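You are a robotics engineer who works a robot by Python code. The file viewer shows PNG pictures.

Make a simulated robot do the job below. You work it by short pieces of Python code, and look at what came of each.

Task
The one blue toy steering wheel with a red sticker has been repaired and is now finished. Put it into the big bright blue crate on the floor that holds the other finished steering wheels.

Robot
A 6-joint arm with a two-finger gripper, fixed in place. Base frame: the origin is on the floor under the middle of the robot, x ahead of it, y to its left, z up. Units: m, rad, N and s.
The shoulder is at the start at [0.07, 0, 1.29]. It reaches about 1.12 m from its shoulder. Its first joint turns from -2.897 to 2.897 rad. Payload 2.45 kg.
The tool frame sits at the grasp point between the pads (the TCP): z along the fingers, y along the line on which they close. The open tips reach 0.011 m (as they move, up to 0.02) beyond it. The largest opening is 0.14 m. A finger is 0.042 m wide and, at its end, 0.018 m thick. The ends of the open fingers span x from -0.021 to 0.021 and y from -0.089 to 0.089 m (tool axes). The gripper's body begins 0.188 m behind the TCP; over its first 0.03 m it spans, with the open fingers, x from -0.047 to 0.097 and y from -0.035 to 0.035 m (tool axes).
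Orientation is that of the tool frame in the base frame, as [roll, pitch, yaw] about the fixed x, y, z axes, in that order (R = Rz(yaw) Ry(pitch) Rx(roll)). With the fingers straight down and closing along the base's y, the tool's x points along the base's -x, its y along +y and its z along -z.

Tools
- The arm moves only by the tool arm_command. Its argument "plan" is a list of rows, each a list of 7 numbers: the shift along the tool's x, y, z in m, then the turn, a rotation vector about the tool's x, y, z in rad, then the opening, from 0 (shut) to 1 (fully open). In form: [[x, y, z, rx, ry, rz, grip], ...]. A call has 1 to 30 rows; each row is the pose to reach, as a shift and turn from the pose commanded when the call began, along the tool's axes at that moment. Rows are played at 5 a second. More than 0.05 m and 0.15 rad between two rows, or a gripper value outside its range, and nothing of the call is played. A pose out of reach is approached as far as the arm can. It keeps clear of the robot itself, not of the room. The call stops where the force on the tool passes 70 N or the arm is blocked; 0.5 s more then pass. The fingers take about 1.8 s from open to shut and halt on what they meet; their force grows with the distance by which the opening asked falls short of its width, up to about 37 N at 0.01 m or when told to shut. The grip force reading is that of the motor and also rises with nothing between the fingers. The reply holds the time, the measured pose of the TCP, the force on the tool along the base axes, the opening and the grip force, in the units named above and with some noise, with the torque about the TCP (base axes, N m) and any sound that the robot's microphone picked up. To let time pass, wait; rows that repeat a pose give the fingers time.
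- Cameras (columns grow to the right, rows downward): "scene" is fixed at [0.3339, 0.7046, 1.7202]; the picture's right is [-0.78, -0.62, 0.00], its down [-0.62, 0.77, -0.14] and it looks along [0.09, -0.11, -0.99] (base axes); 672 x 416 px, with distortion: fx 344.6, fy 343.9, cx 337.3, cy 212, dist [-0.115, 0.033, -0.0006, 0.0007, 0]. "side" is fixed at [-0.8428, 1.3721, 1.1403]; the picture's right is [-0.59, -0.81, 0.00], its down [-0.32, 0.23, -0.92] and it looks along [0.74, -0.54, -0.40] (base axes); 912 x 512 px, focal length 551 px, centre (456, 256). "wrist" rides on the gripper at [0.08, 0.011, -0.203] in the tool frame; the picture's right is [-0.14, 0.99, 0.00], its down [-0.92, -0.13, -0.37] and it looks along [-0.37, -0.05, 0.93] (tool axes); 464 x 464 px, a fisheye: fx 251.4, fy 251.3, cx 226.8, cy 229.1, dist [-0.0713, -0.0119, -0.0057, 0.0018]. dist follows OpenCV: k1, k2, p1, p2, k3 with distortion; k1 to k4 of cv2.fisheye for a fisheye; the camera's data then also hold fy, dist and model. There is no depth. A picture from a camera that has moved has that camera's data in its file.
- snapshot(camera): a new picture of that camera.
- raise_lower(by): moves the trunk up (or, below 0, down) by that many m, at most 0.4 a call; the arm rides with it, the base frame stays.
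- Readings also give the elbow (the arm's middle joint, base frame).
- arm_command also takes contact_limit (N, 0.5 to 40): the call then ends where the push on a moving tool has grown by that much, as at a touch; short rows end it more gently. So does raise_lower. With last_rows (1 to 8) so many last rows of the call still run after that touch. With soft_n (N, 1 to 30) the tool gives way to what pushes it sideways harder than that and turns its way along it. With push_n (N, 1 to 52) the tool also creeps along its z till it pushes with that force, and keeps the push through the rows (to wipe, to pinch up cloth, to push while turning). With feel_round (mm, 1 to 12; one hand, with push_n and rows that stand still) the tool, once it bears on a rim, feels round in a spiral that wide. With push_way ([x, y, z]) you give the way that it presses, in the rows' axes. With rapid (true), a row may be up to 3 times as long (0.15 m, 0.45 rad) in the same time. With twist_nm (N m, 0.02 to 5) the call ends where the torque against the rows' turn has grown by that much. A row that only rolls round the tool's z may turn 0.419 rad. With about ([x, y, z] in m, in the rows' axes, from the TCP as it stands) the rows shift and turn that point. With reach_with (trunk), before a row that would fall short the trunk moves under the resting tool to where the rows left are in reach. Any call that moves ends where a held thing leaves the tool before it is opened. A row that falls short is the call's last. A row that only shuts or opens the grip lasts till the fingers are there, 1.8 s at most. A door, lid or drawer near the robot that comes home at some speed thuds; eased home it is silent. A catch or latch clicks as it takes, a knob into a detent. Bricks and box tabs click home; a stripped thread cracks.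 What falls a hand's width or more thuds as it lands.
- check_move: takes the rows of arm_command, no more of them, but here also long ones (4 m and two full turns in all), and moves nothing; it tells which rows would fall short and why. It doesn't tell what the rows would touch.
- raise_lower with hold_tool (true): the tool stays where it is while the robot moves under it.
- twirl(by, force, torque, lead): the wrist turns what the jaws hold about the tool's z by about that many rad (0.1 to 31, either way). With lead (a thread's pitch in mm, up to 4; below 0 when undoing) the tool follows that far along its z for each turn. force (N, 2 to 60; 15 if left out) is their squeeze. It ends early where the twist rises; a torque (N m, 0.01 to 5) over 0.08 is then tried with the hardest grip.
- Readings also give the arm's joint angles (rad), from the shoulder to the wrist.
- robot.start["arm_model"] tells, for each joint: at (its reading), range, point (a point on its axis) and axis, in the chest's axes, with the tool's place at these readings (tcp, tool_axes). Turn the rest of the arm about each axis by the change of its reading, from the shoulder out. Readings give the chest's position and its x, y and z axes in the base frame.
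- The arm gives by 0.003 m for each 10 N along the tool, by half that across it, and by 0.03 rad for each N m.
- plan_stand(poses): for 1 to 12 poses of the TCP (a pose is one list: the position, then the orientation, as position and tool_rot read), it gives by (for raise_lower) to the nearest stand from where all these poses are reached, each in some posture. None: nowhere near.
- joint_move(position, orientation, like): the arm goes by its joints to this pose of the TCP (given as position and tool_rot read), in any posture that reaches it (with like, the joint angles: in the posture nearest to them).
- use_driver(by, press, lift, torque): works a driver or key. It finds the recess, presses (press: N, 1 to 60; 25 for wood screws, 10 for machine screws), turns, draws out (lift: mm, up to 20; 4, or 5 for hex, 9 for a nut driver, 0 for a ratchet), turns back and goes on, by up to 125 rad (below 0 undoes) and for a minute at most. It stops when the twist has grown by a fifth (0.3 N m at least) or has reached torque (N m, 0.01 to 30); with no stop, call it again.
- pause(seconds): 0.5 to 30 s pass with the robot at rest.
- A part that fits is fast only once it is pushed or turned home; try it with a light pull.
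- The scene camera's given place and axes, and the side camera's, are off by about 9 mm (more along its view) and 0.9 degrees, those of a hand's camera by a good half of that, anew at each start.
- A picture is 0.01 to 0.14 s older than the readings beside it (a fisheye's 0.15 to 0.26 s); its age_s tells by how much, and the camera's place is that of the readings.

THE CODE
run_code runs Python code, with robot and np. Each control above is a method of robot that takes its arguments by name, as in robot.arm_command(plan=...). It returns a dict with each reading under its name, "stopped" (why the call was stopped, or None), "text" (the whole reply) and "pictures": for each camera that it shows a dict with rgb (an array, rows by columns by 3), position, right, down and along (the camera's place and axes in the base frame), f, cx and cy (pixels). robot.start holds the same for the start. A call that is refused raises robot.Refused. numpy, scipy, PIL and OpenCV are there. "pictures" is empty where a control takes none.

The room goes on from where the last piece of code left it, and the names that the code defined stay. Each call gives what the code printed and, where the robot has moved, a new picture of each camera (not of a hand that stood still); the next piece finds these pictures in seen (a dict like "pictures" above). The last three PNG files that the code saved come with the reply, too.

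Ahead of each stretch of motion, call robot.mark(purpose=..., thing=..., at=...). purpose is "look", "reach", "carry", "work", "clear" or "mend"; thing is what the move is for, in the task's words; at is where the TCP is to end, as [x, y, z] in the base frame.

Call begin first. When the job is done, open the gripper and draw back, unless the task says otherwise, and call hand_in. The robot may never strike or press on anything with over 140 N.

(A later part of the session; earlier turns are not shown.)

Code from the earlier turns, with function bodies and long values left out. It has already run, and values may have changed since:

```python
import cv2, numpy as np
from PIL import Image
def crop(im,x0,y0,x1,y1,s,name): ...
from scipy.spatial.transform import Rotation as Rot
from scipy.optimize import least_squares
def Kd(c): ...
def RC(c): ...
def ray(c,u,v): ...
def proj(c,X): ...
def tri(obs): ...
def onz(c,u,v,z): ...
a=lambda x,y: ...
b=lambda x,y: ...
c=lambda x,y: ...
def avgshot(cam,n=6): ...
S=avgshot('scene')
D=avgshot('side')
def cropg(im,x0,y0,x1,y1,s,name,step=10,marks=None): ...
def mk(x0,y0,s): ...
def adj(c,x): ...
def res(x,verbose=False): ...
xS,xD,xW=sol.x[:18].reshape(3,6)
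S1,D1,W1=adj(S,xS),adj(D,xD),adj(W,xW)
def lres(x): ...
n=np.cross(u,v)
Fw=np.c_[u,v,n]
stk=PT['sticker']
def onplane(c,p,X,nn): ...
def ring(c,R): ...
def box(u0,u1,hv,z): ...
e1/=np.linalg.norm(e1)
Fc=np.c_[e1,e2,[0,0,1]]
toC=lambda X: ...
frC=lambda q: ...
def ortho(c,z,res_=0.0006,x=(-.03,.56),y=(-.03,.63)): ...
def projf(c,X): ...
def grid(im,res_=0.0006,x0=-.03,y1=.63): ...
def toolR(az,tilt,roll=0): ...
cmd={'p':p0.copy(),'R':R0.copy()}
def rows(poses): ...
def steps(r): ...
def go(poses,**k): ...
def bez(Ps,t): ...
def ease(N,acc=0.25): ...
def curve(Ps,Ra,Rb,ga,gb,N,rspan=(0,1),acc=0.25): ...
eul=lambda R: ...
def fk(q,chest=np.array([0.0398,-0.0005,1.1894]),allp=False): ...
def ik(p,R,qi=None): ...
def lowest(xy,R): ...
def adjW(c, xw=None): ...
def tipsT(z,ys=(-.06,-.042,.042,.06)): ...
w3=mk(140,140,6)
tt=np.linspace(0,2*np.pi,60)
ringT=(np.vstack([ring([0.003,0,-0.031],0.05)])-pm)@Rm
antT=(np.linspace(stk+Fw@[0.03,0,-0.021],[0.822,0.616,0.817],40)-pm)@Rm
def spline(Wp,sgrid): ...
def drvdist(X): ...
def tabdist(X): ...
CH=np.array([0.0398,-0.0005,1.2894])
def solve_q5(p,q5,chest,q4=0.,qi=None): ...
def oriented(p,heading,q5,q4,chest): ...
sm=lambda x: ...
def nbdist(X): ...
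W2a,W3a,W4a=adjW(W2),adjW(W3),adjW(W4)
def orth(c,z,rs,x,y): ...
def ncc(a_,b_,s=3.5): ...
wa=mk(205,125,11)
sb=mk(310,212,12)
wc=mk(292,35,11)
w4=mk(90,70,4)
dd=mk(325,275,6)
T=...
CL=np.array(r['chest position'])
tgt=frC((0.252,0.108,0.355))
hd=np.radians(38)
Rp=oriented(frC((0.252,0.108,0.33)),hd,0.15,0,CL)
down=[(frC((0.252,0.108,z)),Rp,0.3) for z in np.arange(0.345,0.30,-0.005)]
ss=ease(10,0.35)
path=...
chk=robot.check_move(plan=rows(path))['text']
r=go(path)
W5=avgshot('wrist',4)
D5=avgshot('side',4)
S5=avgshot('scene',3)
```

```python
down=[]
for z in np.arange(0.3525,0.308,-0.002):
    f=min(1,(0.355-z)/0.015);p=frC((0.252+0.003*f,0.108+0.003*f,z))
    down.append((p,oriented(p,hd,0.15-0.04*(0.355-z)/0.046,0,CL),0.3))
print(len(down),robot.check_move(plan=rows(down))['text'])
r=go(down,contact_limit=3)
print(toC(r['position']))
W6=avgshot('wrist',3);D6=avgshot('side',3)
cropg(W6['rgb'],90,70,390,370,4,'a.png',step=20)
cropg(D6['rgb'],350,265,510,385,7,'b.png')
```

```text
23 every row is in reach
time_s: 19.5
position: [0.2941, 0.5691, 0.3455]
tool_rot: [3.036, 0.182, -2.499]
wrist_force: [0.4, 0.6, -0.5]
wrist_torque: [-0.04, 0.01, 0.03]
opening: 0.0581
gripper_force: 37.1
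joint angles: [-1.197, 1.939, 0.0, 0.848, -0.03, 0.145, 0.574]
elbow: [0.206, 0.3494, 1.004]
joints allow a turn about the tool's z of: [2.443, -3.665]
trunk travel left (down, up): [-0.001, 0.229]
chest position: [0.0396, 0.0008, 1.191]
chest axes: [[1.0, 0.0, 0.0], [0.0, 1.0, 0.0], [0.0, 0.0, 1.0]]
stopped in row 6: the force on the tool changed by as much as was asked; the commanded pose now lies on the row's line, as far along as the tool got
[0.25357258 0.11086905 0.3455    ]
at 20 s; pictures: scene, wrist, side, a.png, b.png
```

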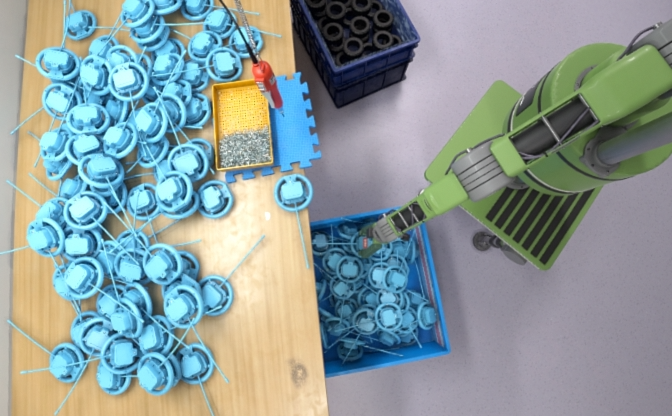

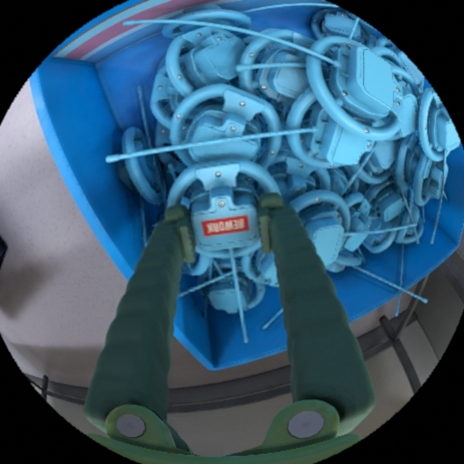

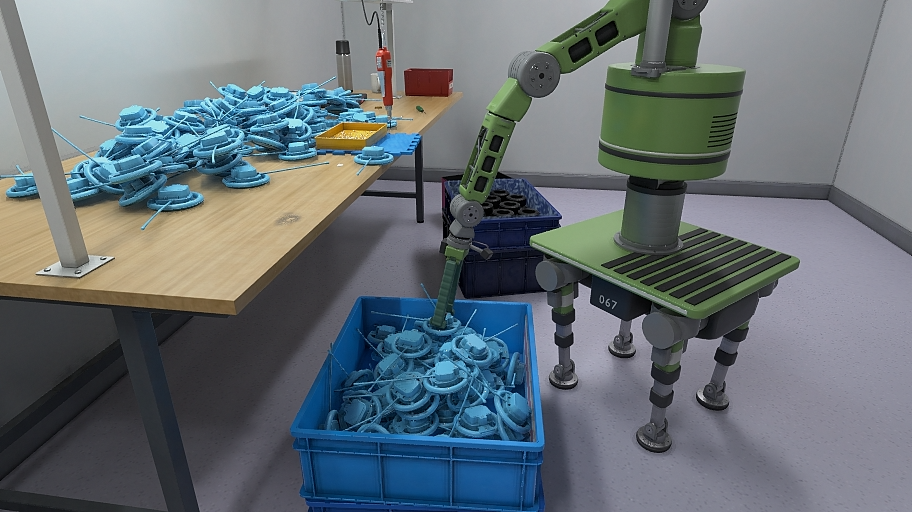

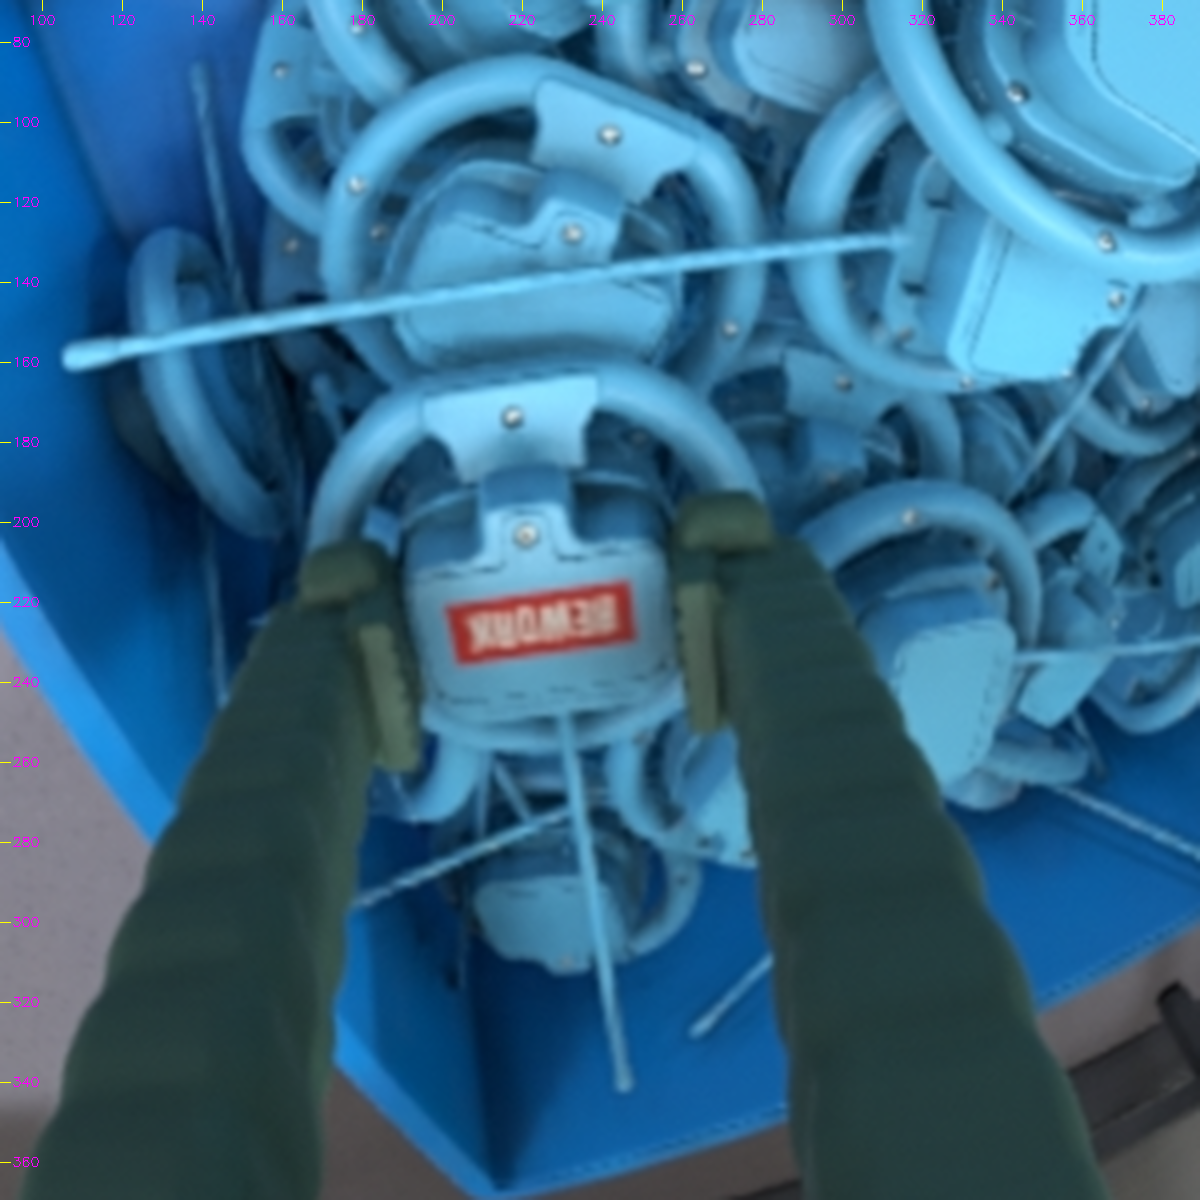

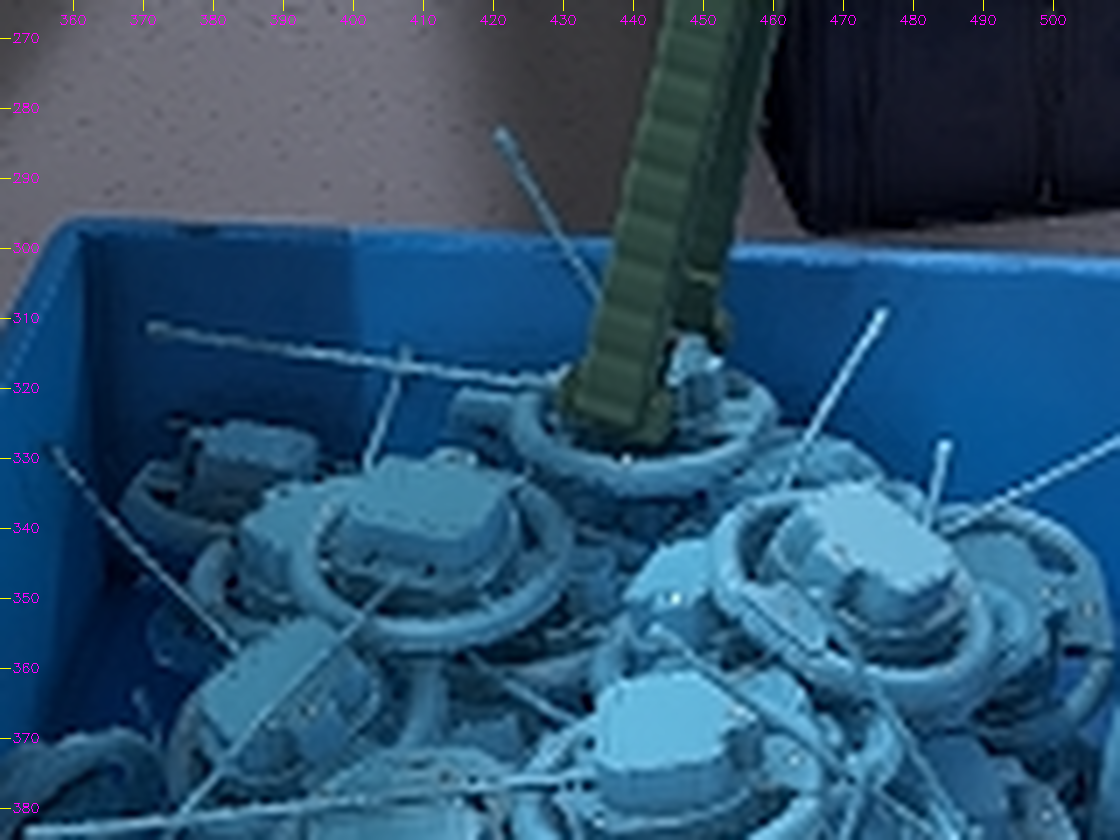

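```python
S6=avgshot('scene',5)
def side_by(ims,box,s,name):
    x0,y0,x1,y1=box
    Image.fromarray(np.hstack([cv2.resize(i[y0:y1,x0:x1],None,fx=s,fy=s,interpolation=cv2.INTER_LANCZOS4) for i in ims])).save(name)
side_by([S5['rgb'],S6['rgb']],(305,205,405,335),7,'a.png')
side_by([D5['rgb'],D6['rgb']],(325,290,475,430),5,'b.png')
d_=np.abs(D5['rgb'].astype(int)-D6['rgb'].astype(int)).sum(2)
d2_=np.abs(S5['rgb'].astype(int)-S6['rgb'].astype(int)).sum(2)
A=cv2.resize(np.clip(d_[270:450,300:550]*2,0,255).astype(np.uint8),None,fx=3,fy=3);B=cv2.resize(np.clip(d2_[195:375,300:460]*2,0,255).astype(np.uint8),None,fx=3,fy=3)
Image.fromarray(np.hstack([A,B])).save('c.png')
```

```text
at 20 s; pictures: a.png, b.png, c.png
```

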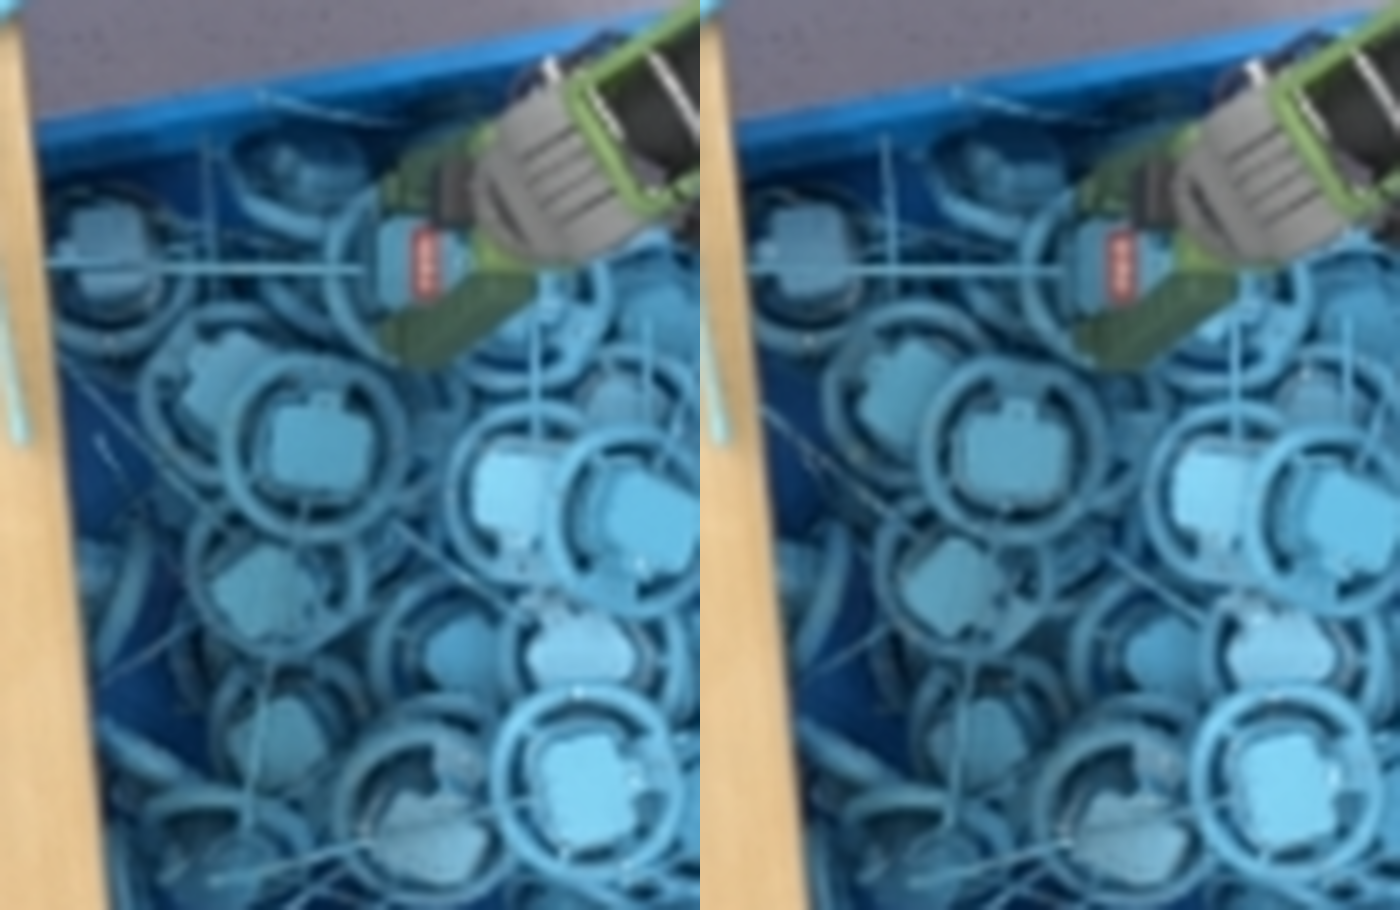

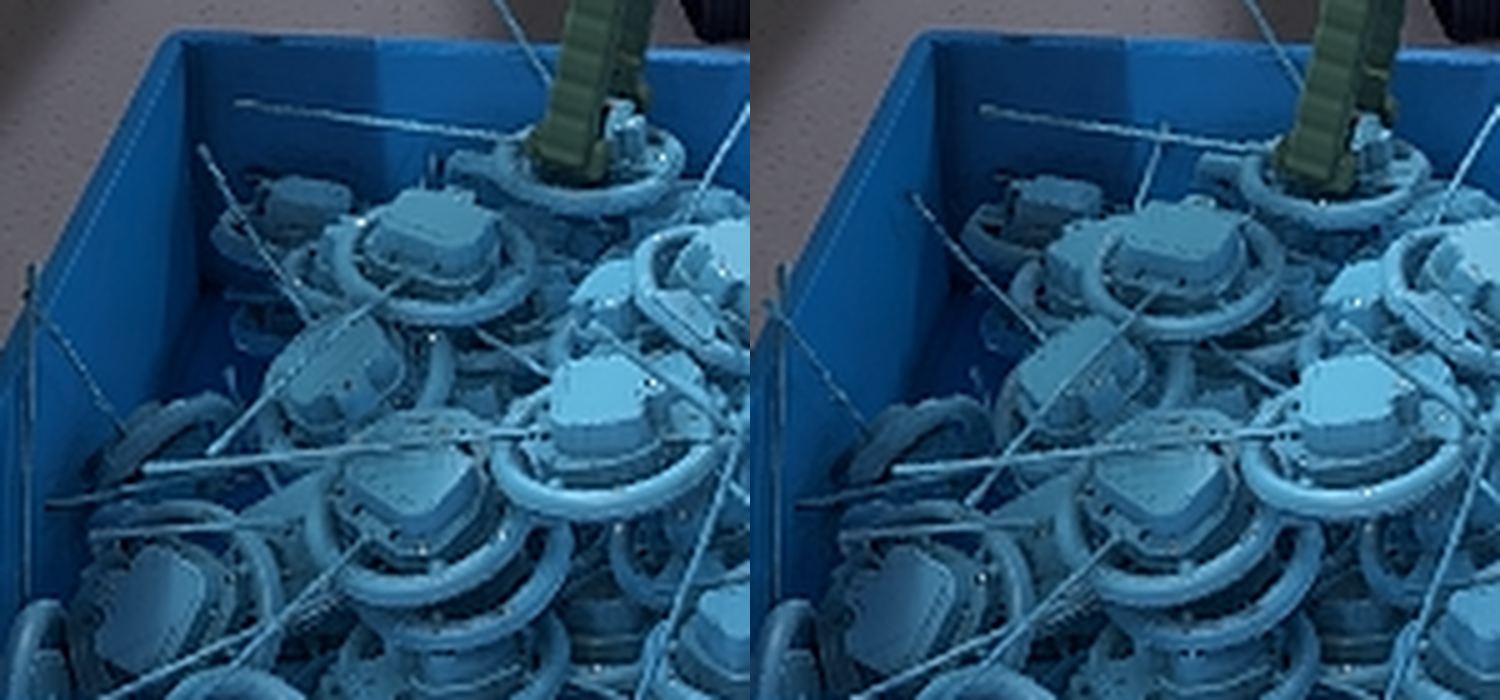

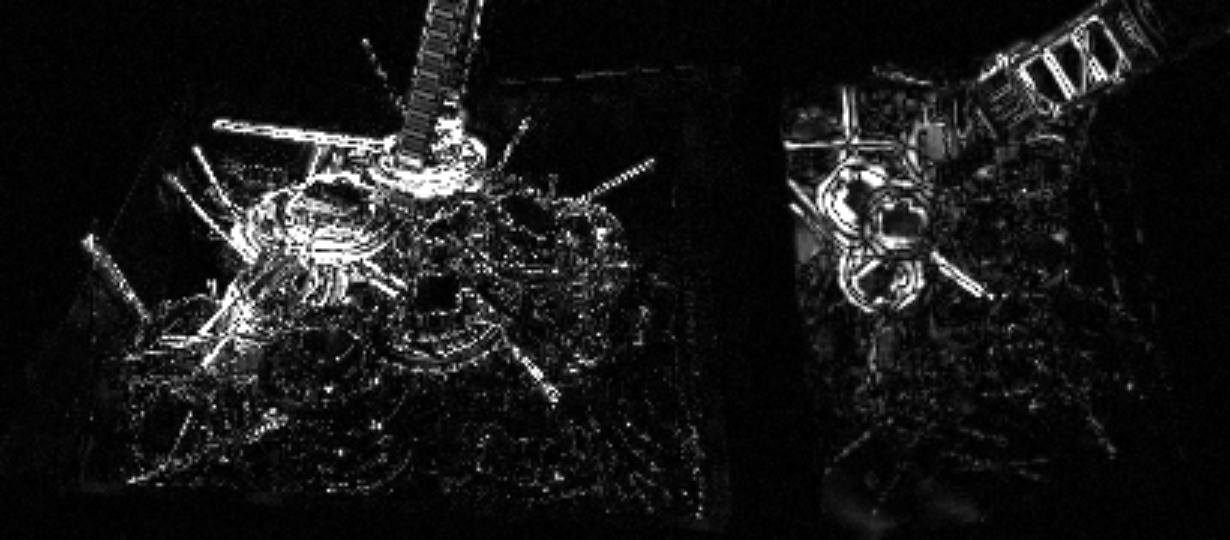

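```python
W5a,W6a=adjW(W5),adjW(W6);w3b=mk(140,150,6)
def mpt(p,h): return (onplane(W2a,w3(*p),stk+h*n,n)-stk)@Fw
MP={'nub':mpt((495,281),0),'spoke':mpt((477,152),-0.024),'rl':mpt((272,351),-0.024),'rr':mpt((748,287),-0.024),'rod':np.array([0.032,0,-0.021])}
print({k:v_.round(4) for k,v_ in MP.items()})
def fitw(obs,x0,extra=None):
    def f(x):
        R=Rot.from_rotvec(x[3:]).as_matrix()
        return np.concatenate([proj(c_,x[:3]+R@(MP[k] if isinstance(k,str) else np.array(k)))[0]-p for c_,k,p in obs])
    s=least_squares(f,x0);return s.x[:3],Rot.from_rotvec(s.x[3:]).as_matrix(),s.fun.round(1)
oH=[(W6a,'nub',w4(572,233)),(W6a,'spoke',w4(609,133)),(W6a,'rl',w4(357,184)),(W6a,'rr',w4(730,329)),
    (W5a,'nub',w4(574,238)),(W5a,'spoke',w4(609,143)),(W5a,'rl',w4(368,193)),(W5a,'rr',w4(727,331)),
    (W1,'spoke',wa(382,343)),(S1,'nub',sb(885,435)),(S1,(0.004,0,0),sb(795,415)),(W1,(0.004,0,0),wa(435,492))]
pH,RH,e=fitw(oH,np.r_[frC((0.2,0.135,0.3)),0,0.3,0.3]);print(toC(pH).round(3),(Fc.T@RH).round(2),e)
hub=np.array([[a_,b_,0] for a_ in(-.016,.004,.024) for b_ in(-.027,0,.027)])
print(toC(pH+hub@RH.T).round(3))
pm6=np.array(r['position']);R6=Rot.from_euler('xyz',r['tool_rot']).as_matrix()
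B=pm6+ringT@R6.T;print('my ring',toC(B[::6]).round(3))
q=(B-pH)@RH;ins=(q[:,0]>-.018)&(q[:,0]<.026)&(np.abs(q[:,1])<.029);print('gap to H hub',(q[ins,2]-.0065).round(4))
S6a,D6a=adj(S6,xS),adj(D6,xD);s6=mk(305,205,7);d6=mk(350,265,7)
oB=[(W6a,'rl',w4(910,517)),(W6a,(0.004,0,0),w4(950,700)),(W6a,'rod',w4(1012,658)),(S6a,(0.004,0,0),s6(312,452)),(S6a,'nub',s6(318,408)),(S6a,'rod',s6(305,502)),(D6a,(0.004,0,0),d6(432,497)),(D6a,'rod',d6(395,586))]
for k in('rl','rr'):
    oB[0]=(W6a,k,w4(910,517));pB,RB,e=fitw(oB,np.r_[frC((0.33,0.2,0.32)),0,0,2.3]);print(k,toC(pB).round(3),(Fc.T@RB)[:,2].round(2),e)
    rb=pB+np.c_[.003+.05*np.cos(tt),.05*np.sin(tt),-.031+0*tt]@RB.T
    print('ring gap',np.linalg.norm(rb[:,None]-B[None],axis=2).min()-.013)
```

```text
{'nub': array([-0.0216,  0.0005,  0.    ]), 'spoke': array([-0.0397, -0.0002, -0.024 ]), 'rl': array([-0.0038, -0.0487, -0.024 ]), 'rr': array([-0.0033,  0.0503, -0.024 ]), 'rod': array([ 0.032,  0.   , -0.021])}
[0.195 0.135 0.305] [[ 0.71  0.66  0.22]
 [-0.61  0.74 -0.28]
 [-0.35  0.06  0.94]] [ 0.4  0.9 -0.5  0.   0.7  0.8 -0.3  0.4  0.2  0.  -0.4 -1.   0.4 -0.5
 -0.1 -0.2  0.1  0.3 -0.   0.7  2.2 -0.6 -1.1  0.1]
[[0.166 0.125 0.309]
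 [0.184 0.145 0.311]
 [0.202 0.165 0.313]
 [0.18  0.113 0.302]
 [0.198 0.133 0.304]
 [0.216 0.153 0.306]
 [0.195 0.101 0.295]
 [0.212 0.121 0.297]
 [0.23  0.141 0.299]]
my ring [[0.304 0.106 0.311]
 [0.297 0.142 0.315]
 [0.266 0.164 0.317]
 [0.229 0.158 0.315]
 [0.206 0.128 0.311]
 [0.211 0.091 0.308]
 [0.24  0.068 0.306]
 [0.278 0.071 0.307]
 [0.302 0.1   0.311]]
gap to H hub [0.0027 0.0026 0.0027 0.003  0.0036 0.0044 0.0054 0.0067]
rl [0.331 0.207 0.326] [ 0.48 -0.84 -0.24] [ 0.  -0.1 -1.9  1.5  0.2 -0.1  0.2  0.8  2.4  3.4  1.1  1.6 -0.7  1.4
  0.9 -0.9]
ring gap 0.035708944562289895
rr [0.331 0.206 0.325] [-0.1  -0.12  0.99] [-0.3 -1.3 -0.1  1.5 -0.7  0.4  0.5  1.1 -0.1  1.1  0.8  1.5 -0.4  0.9
  0.5 -0.7]
ring gap 0.027008277012598336
at 20 s; pictures: none, as the robot has not moved
```

```python
endp=frC((0.19,0.11,0.60))
robot.mark(purpose="clear",thing="blue toy steering wheel with the red sticker",at=[float(x) for x in endp])
r=go([(cmd['p'],cmd['R'],g_) for g_ in(0.42,0.56)])
W7=avgshot('wrist',3);D7=avgshot('side',3);S7=avgshot('scene',3)
cropg(W7['rgb'],90,70,390,370,4,'a.png',step=20)
cropg(D7['rgb'],350,265,510,385,7,'b.png')
```

```text
time_s: 20.5
position: [0.2941, 0.5692, 0.3455]
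tool_rot: [3.036, 0.182, -2.499]
wrist_force: [0.6, -0.1, 1.0]
mean force: [0.03, -0.06, -0.21]
wrist_torque: [-0.01, 0.01, 0.03]
opening: 0.0786
gripper_force: 0.1
joint angles: [-1.197, 1.939, 0.0, 0.846, -0.03, 0.145, 0.574]
elbow: [0.206, 0.3494, 1.004]
joints allow a turn about the tool's z of: [2.443, -3.665]
trunk travel left (down, up): [-0.001, 0.229]
chest position: [0.0396, 0.0007, 1.191]
chest axes: [[1.0, 0.0, 0.0], [0.0, 1.0, 0.0], [0.0, 0.0, 1.0]]
at 21 s; pictures: scene, wrist, side, a.png, b.png
```

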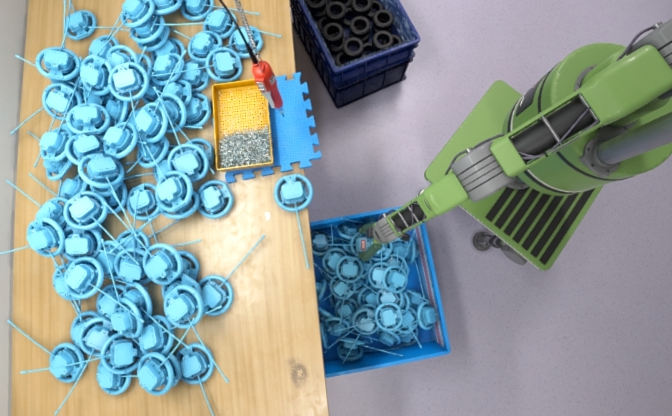

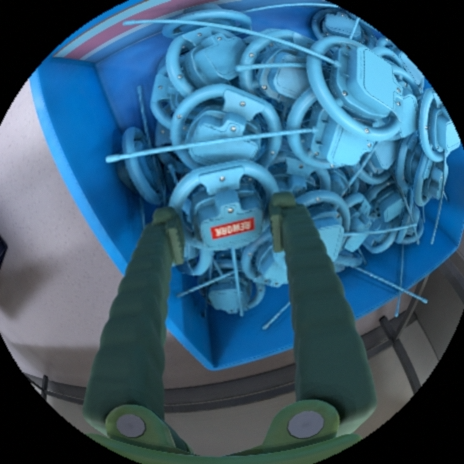

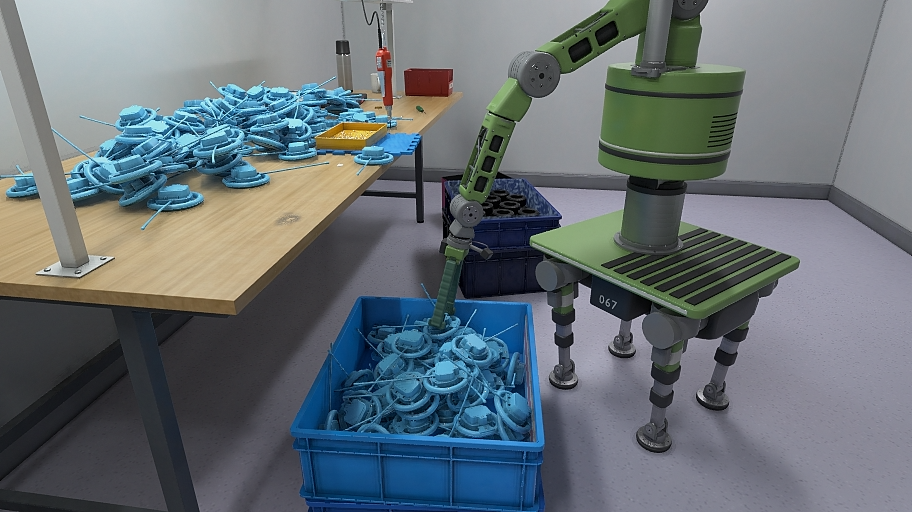

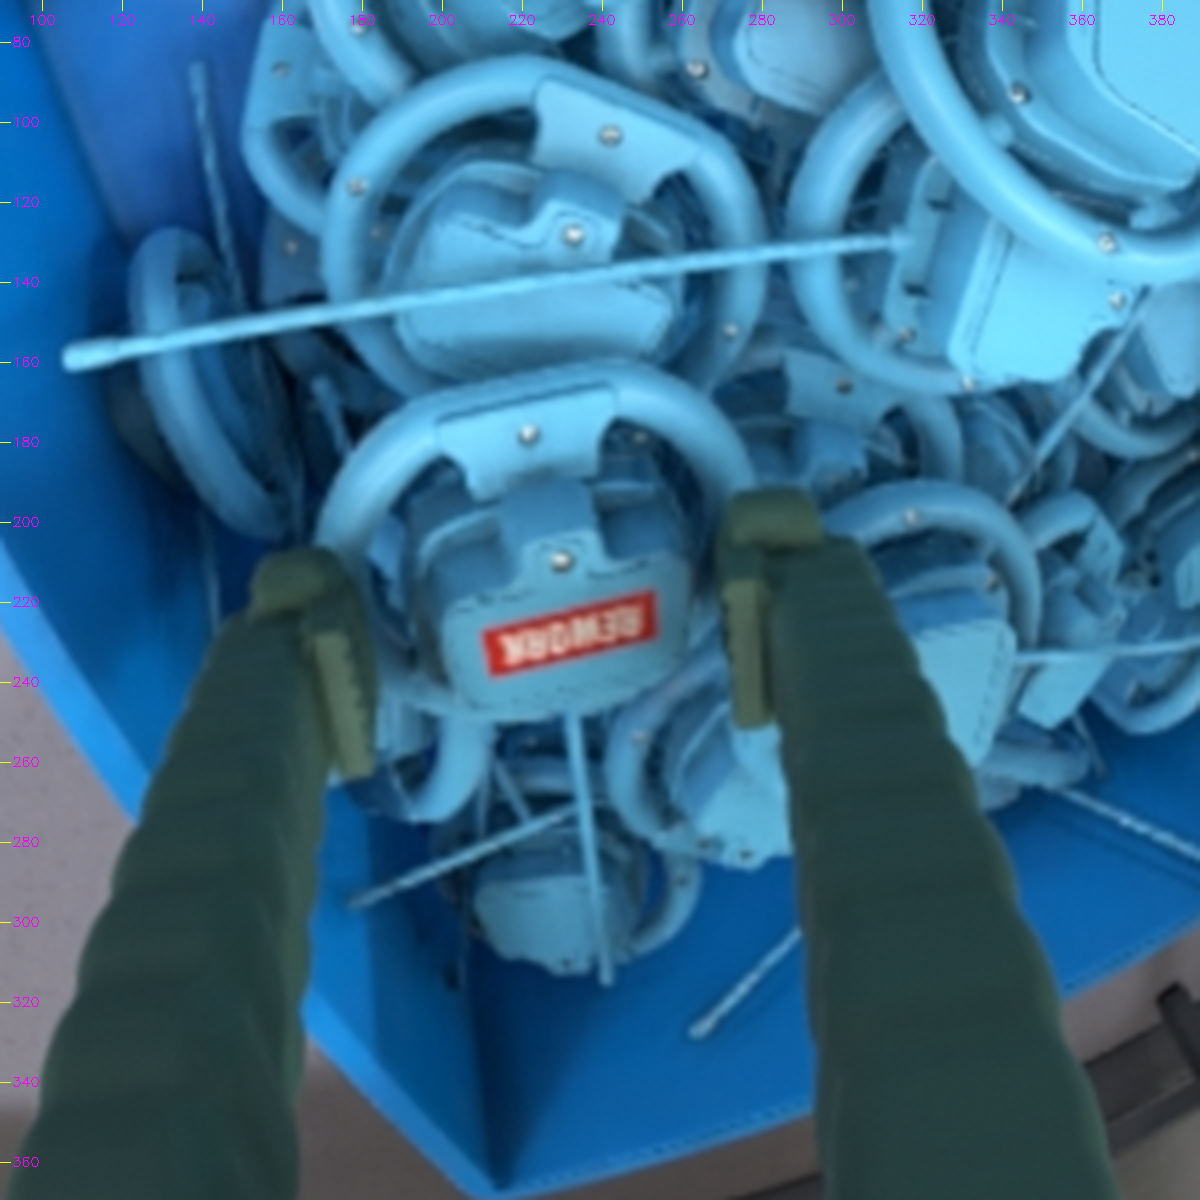

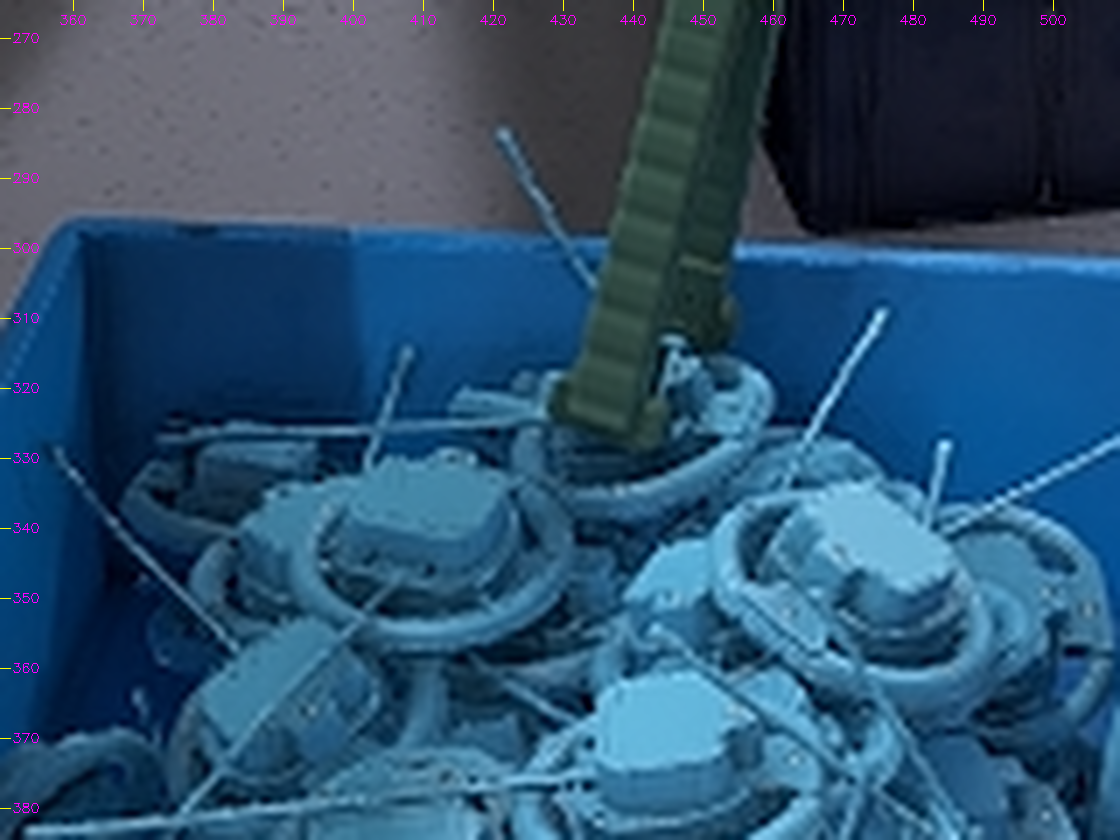

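```python
pa=cmd['p'].copy()
pts_=curve([pa,pa-0.08*cmd['R'][:,2],endp-[0,0,0.07],endp],cmd['R'],cmd['R'],0,0,11,acc=0.35);ss=ease(11,0.35)
path=[(p,oriented(p,hd,0.145+0.09*s,0,CL),0.56+0.44*sm((s-0.15)/0.7)) for (p,_,_),s in zip(pts_,ss)]
print(steps(rows(path)));chk=robot.check_move(plan=rows(path))['text'];print(chk)
assert 'every row' in chk
r=go(path)
W8=avgshot('wrist',3);D8=avgshot('side',3);S8=avgshot('scene',3)
cropg(W8['rgb'],130,70,430,370,4,'a.png',step=20)
side_by([D['rgb'],D8['rgb']],(290,270,555,460),3,'b.png')
side_by([S['rgb'],S8['rgb']],(190,0,470,390),2.5,'c.png')
```

```text
(array([0.005, 0.014, 0.024, 0.033, 0.037, 0.037, 0.037, 0.033, 0.024,
       0.014, 0.005]), array([0.01 , 0.02 , 0.029, 0.036, 0.033, 0.027, 0.02 , 0.012, 0.004,
       0.   , 0.   ]))
every row is in reach
time_s: 23.1
position: [0.2528, 0.5201, 0.6014]
tool_rot: [3.123, 0.021, -2.481]
wrist_force: [0.2, -0.7, 0.2]
wrist_torque: [0.04, 0.04, -0.01]
opening: 0.1395
gripper_force: 0.0
joint angles: [-1.23, 1.255, 0.0, 1.635, 0.021, 0.223, 0.552]
elbow: [0.2076, 0.3857, 1.2811]
joints allow a turn about the tool's z of: [2.443, -3.491]
trunk travel left (down, up): [-0.001, 0.229]
chest position: [0.0395, 0.0007, 1.191]
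chest axes: [[1.0, 0.0, 0.0001], [0.0, 1.0, 0.0], [-0.0001, 0.0, 1.0]]
at 23 s; pictures: scene, wrist, side, a.png, b.png, c.png
```

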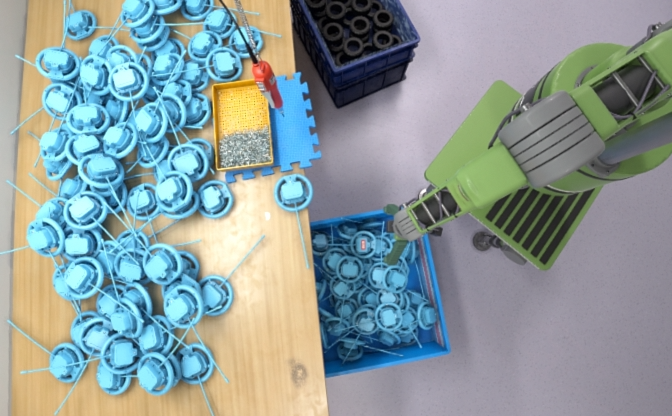

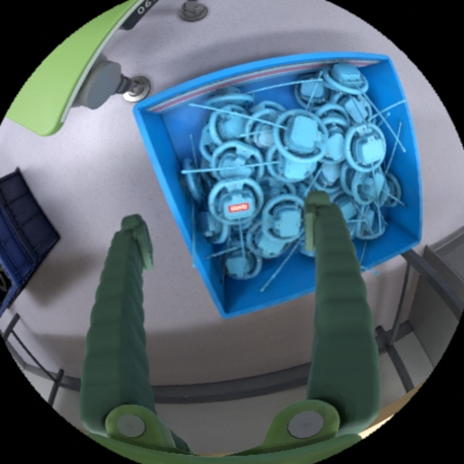

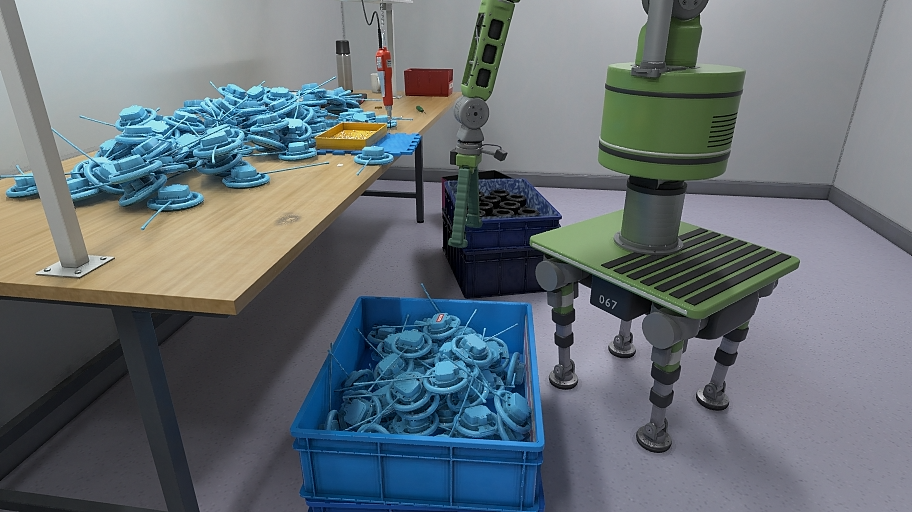

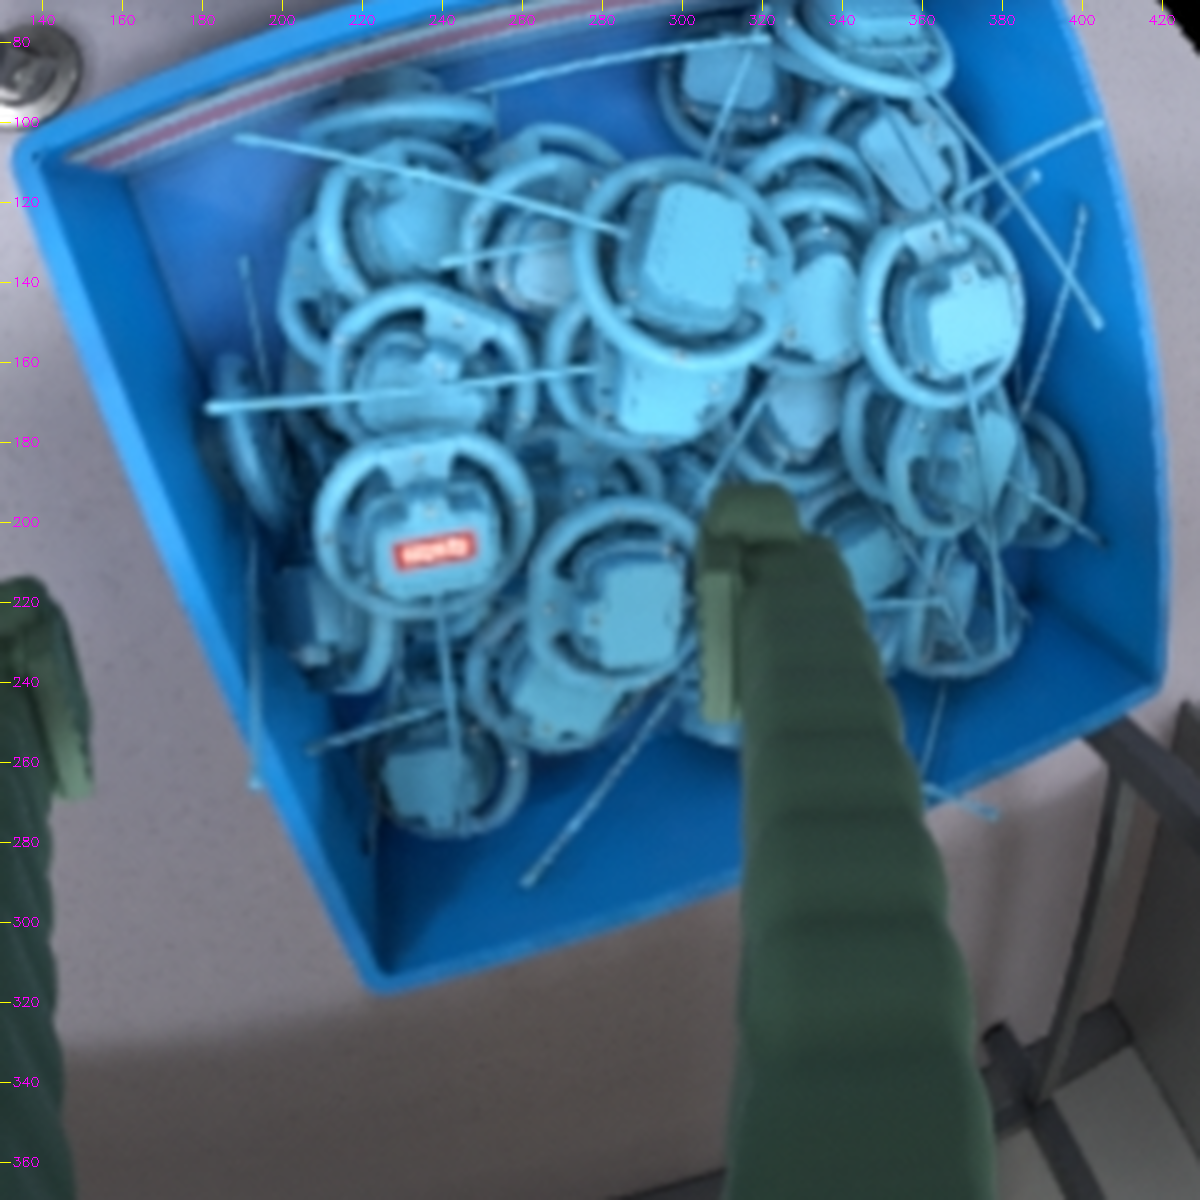

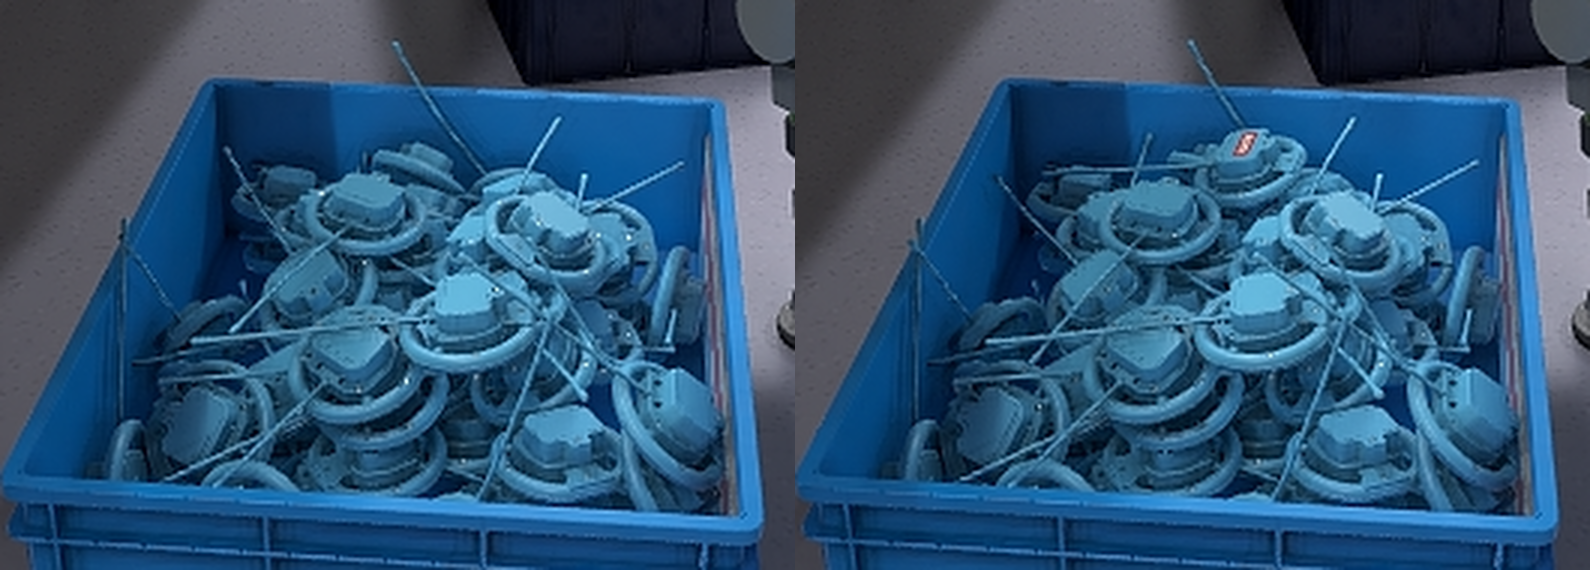

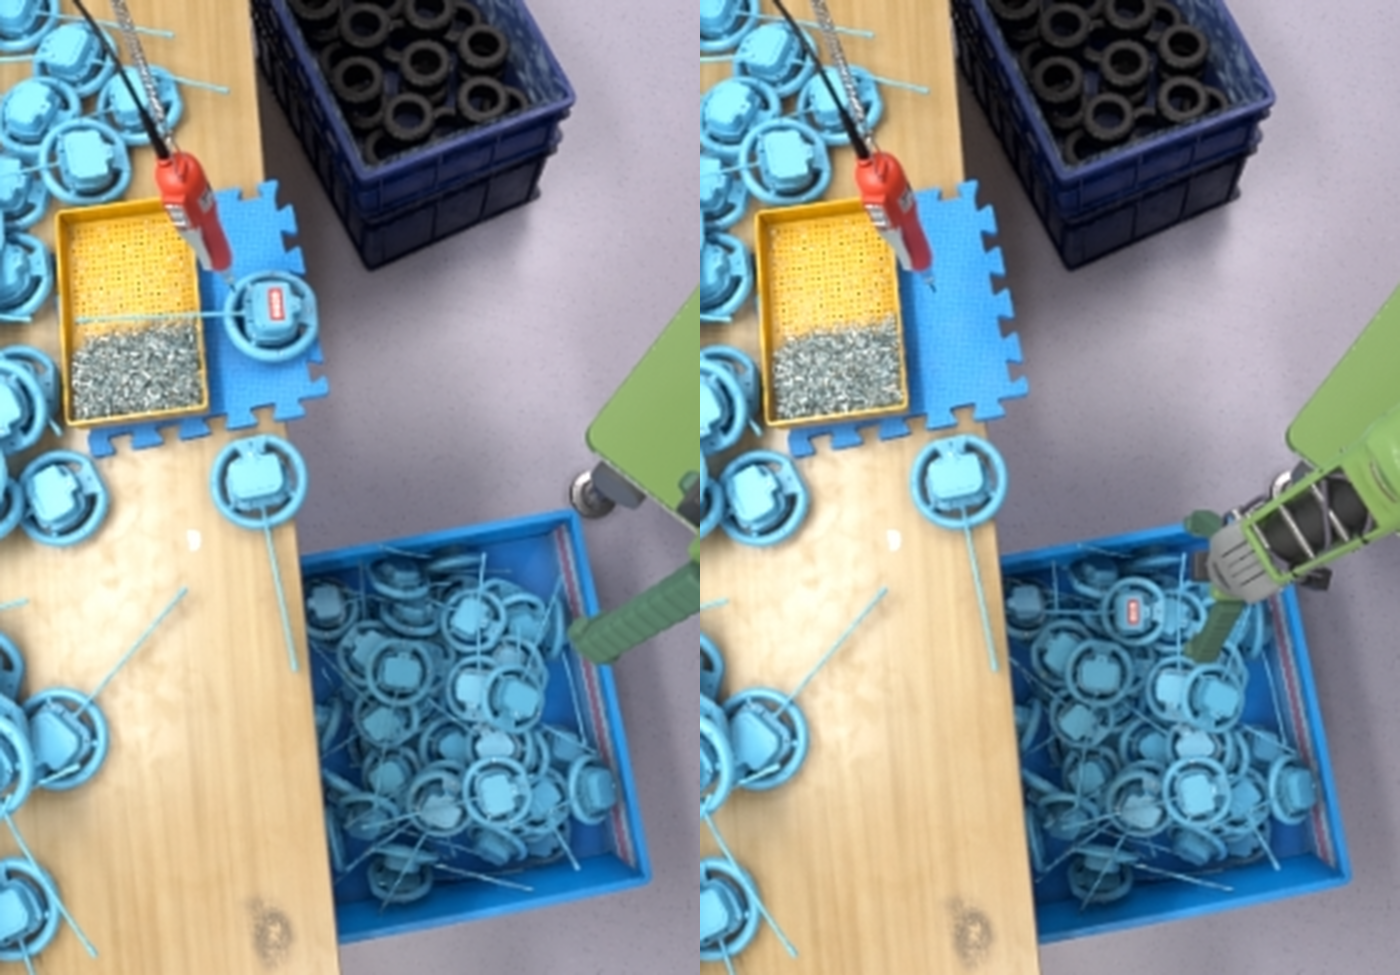

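Request:
hand_in()

```text
Handed in.
```

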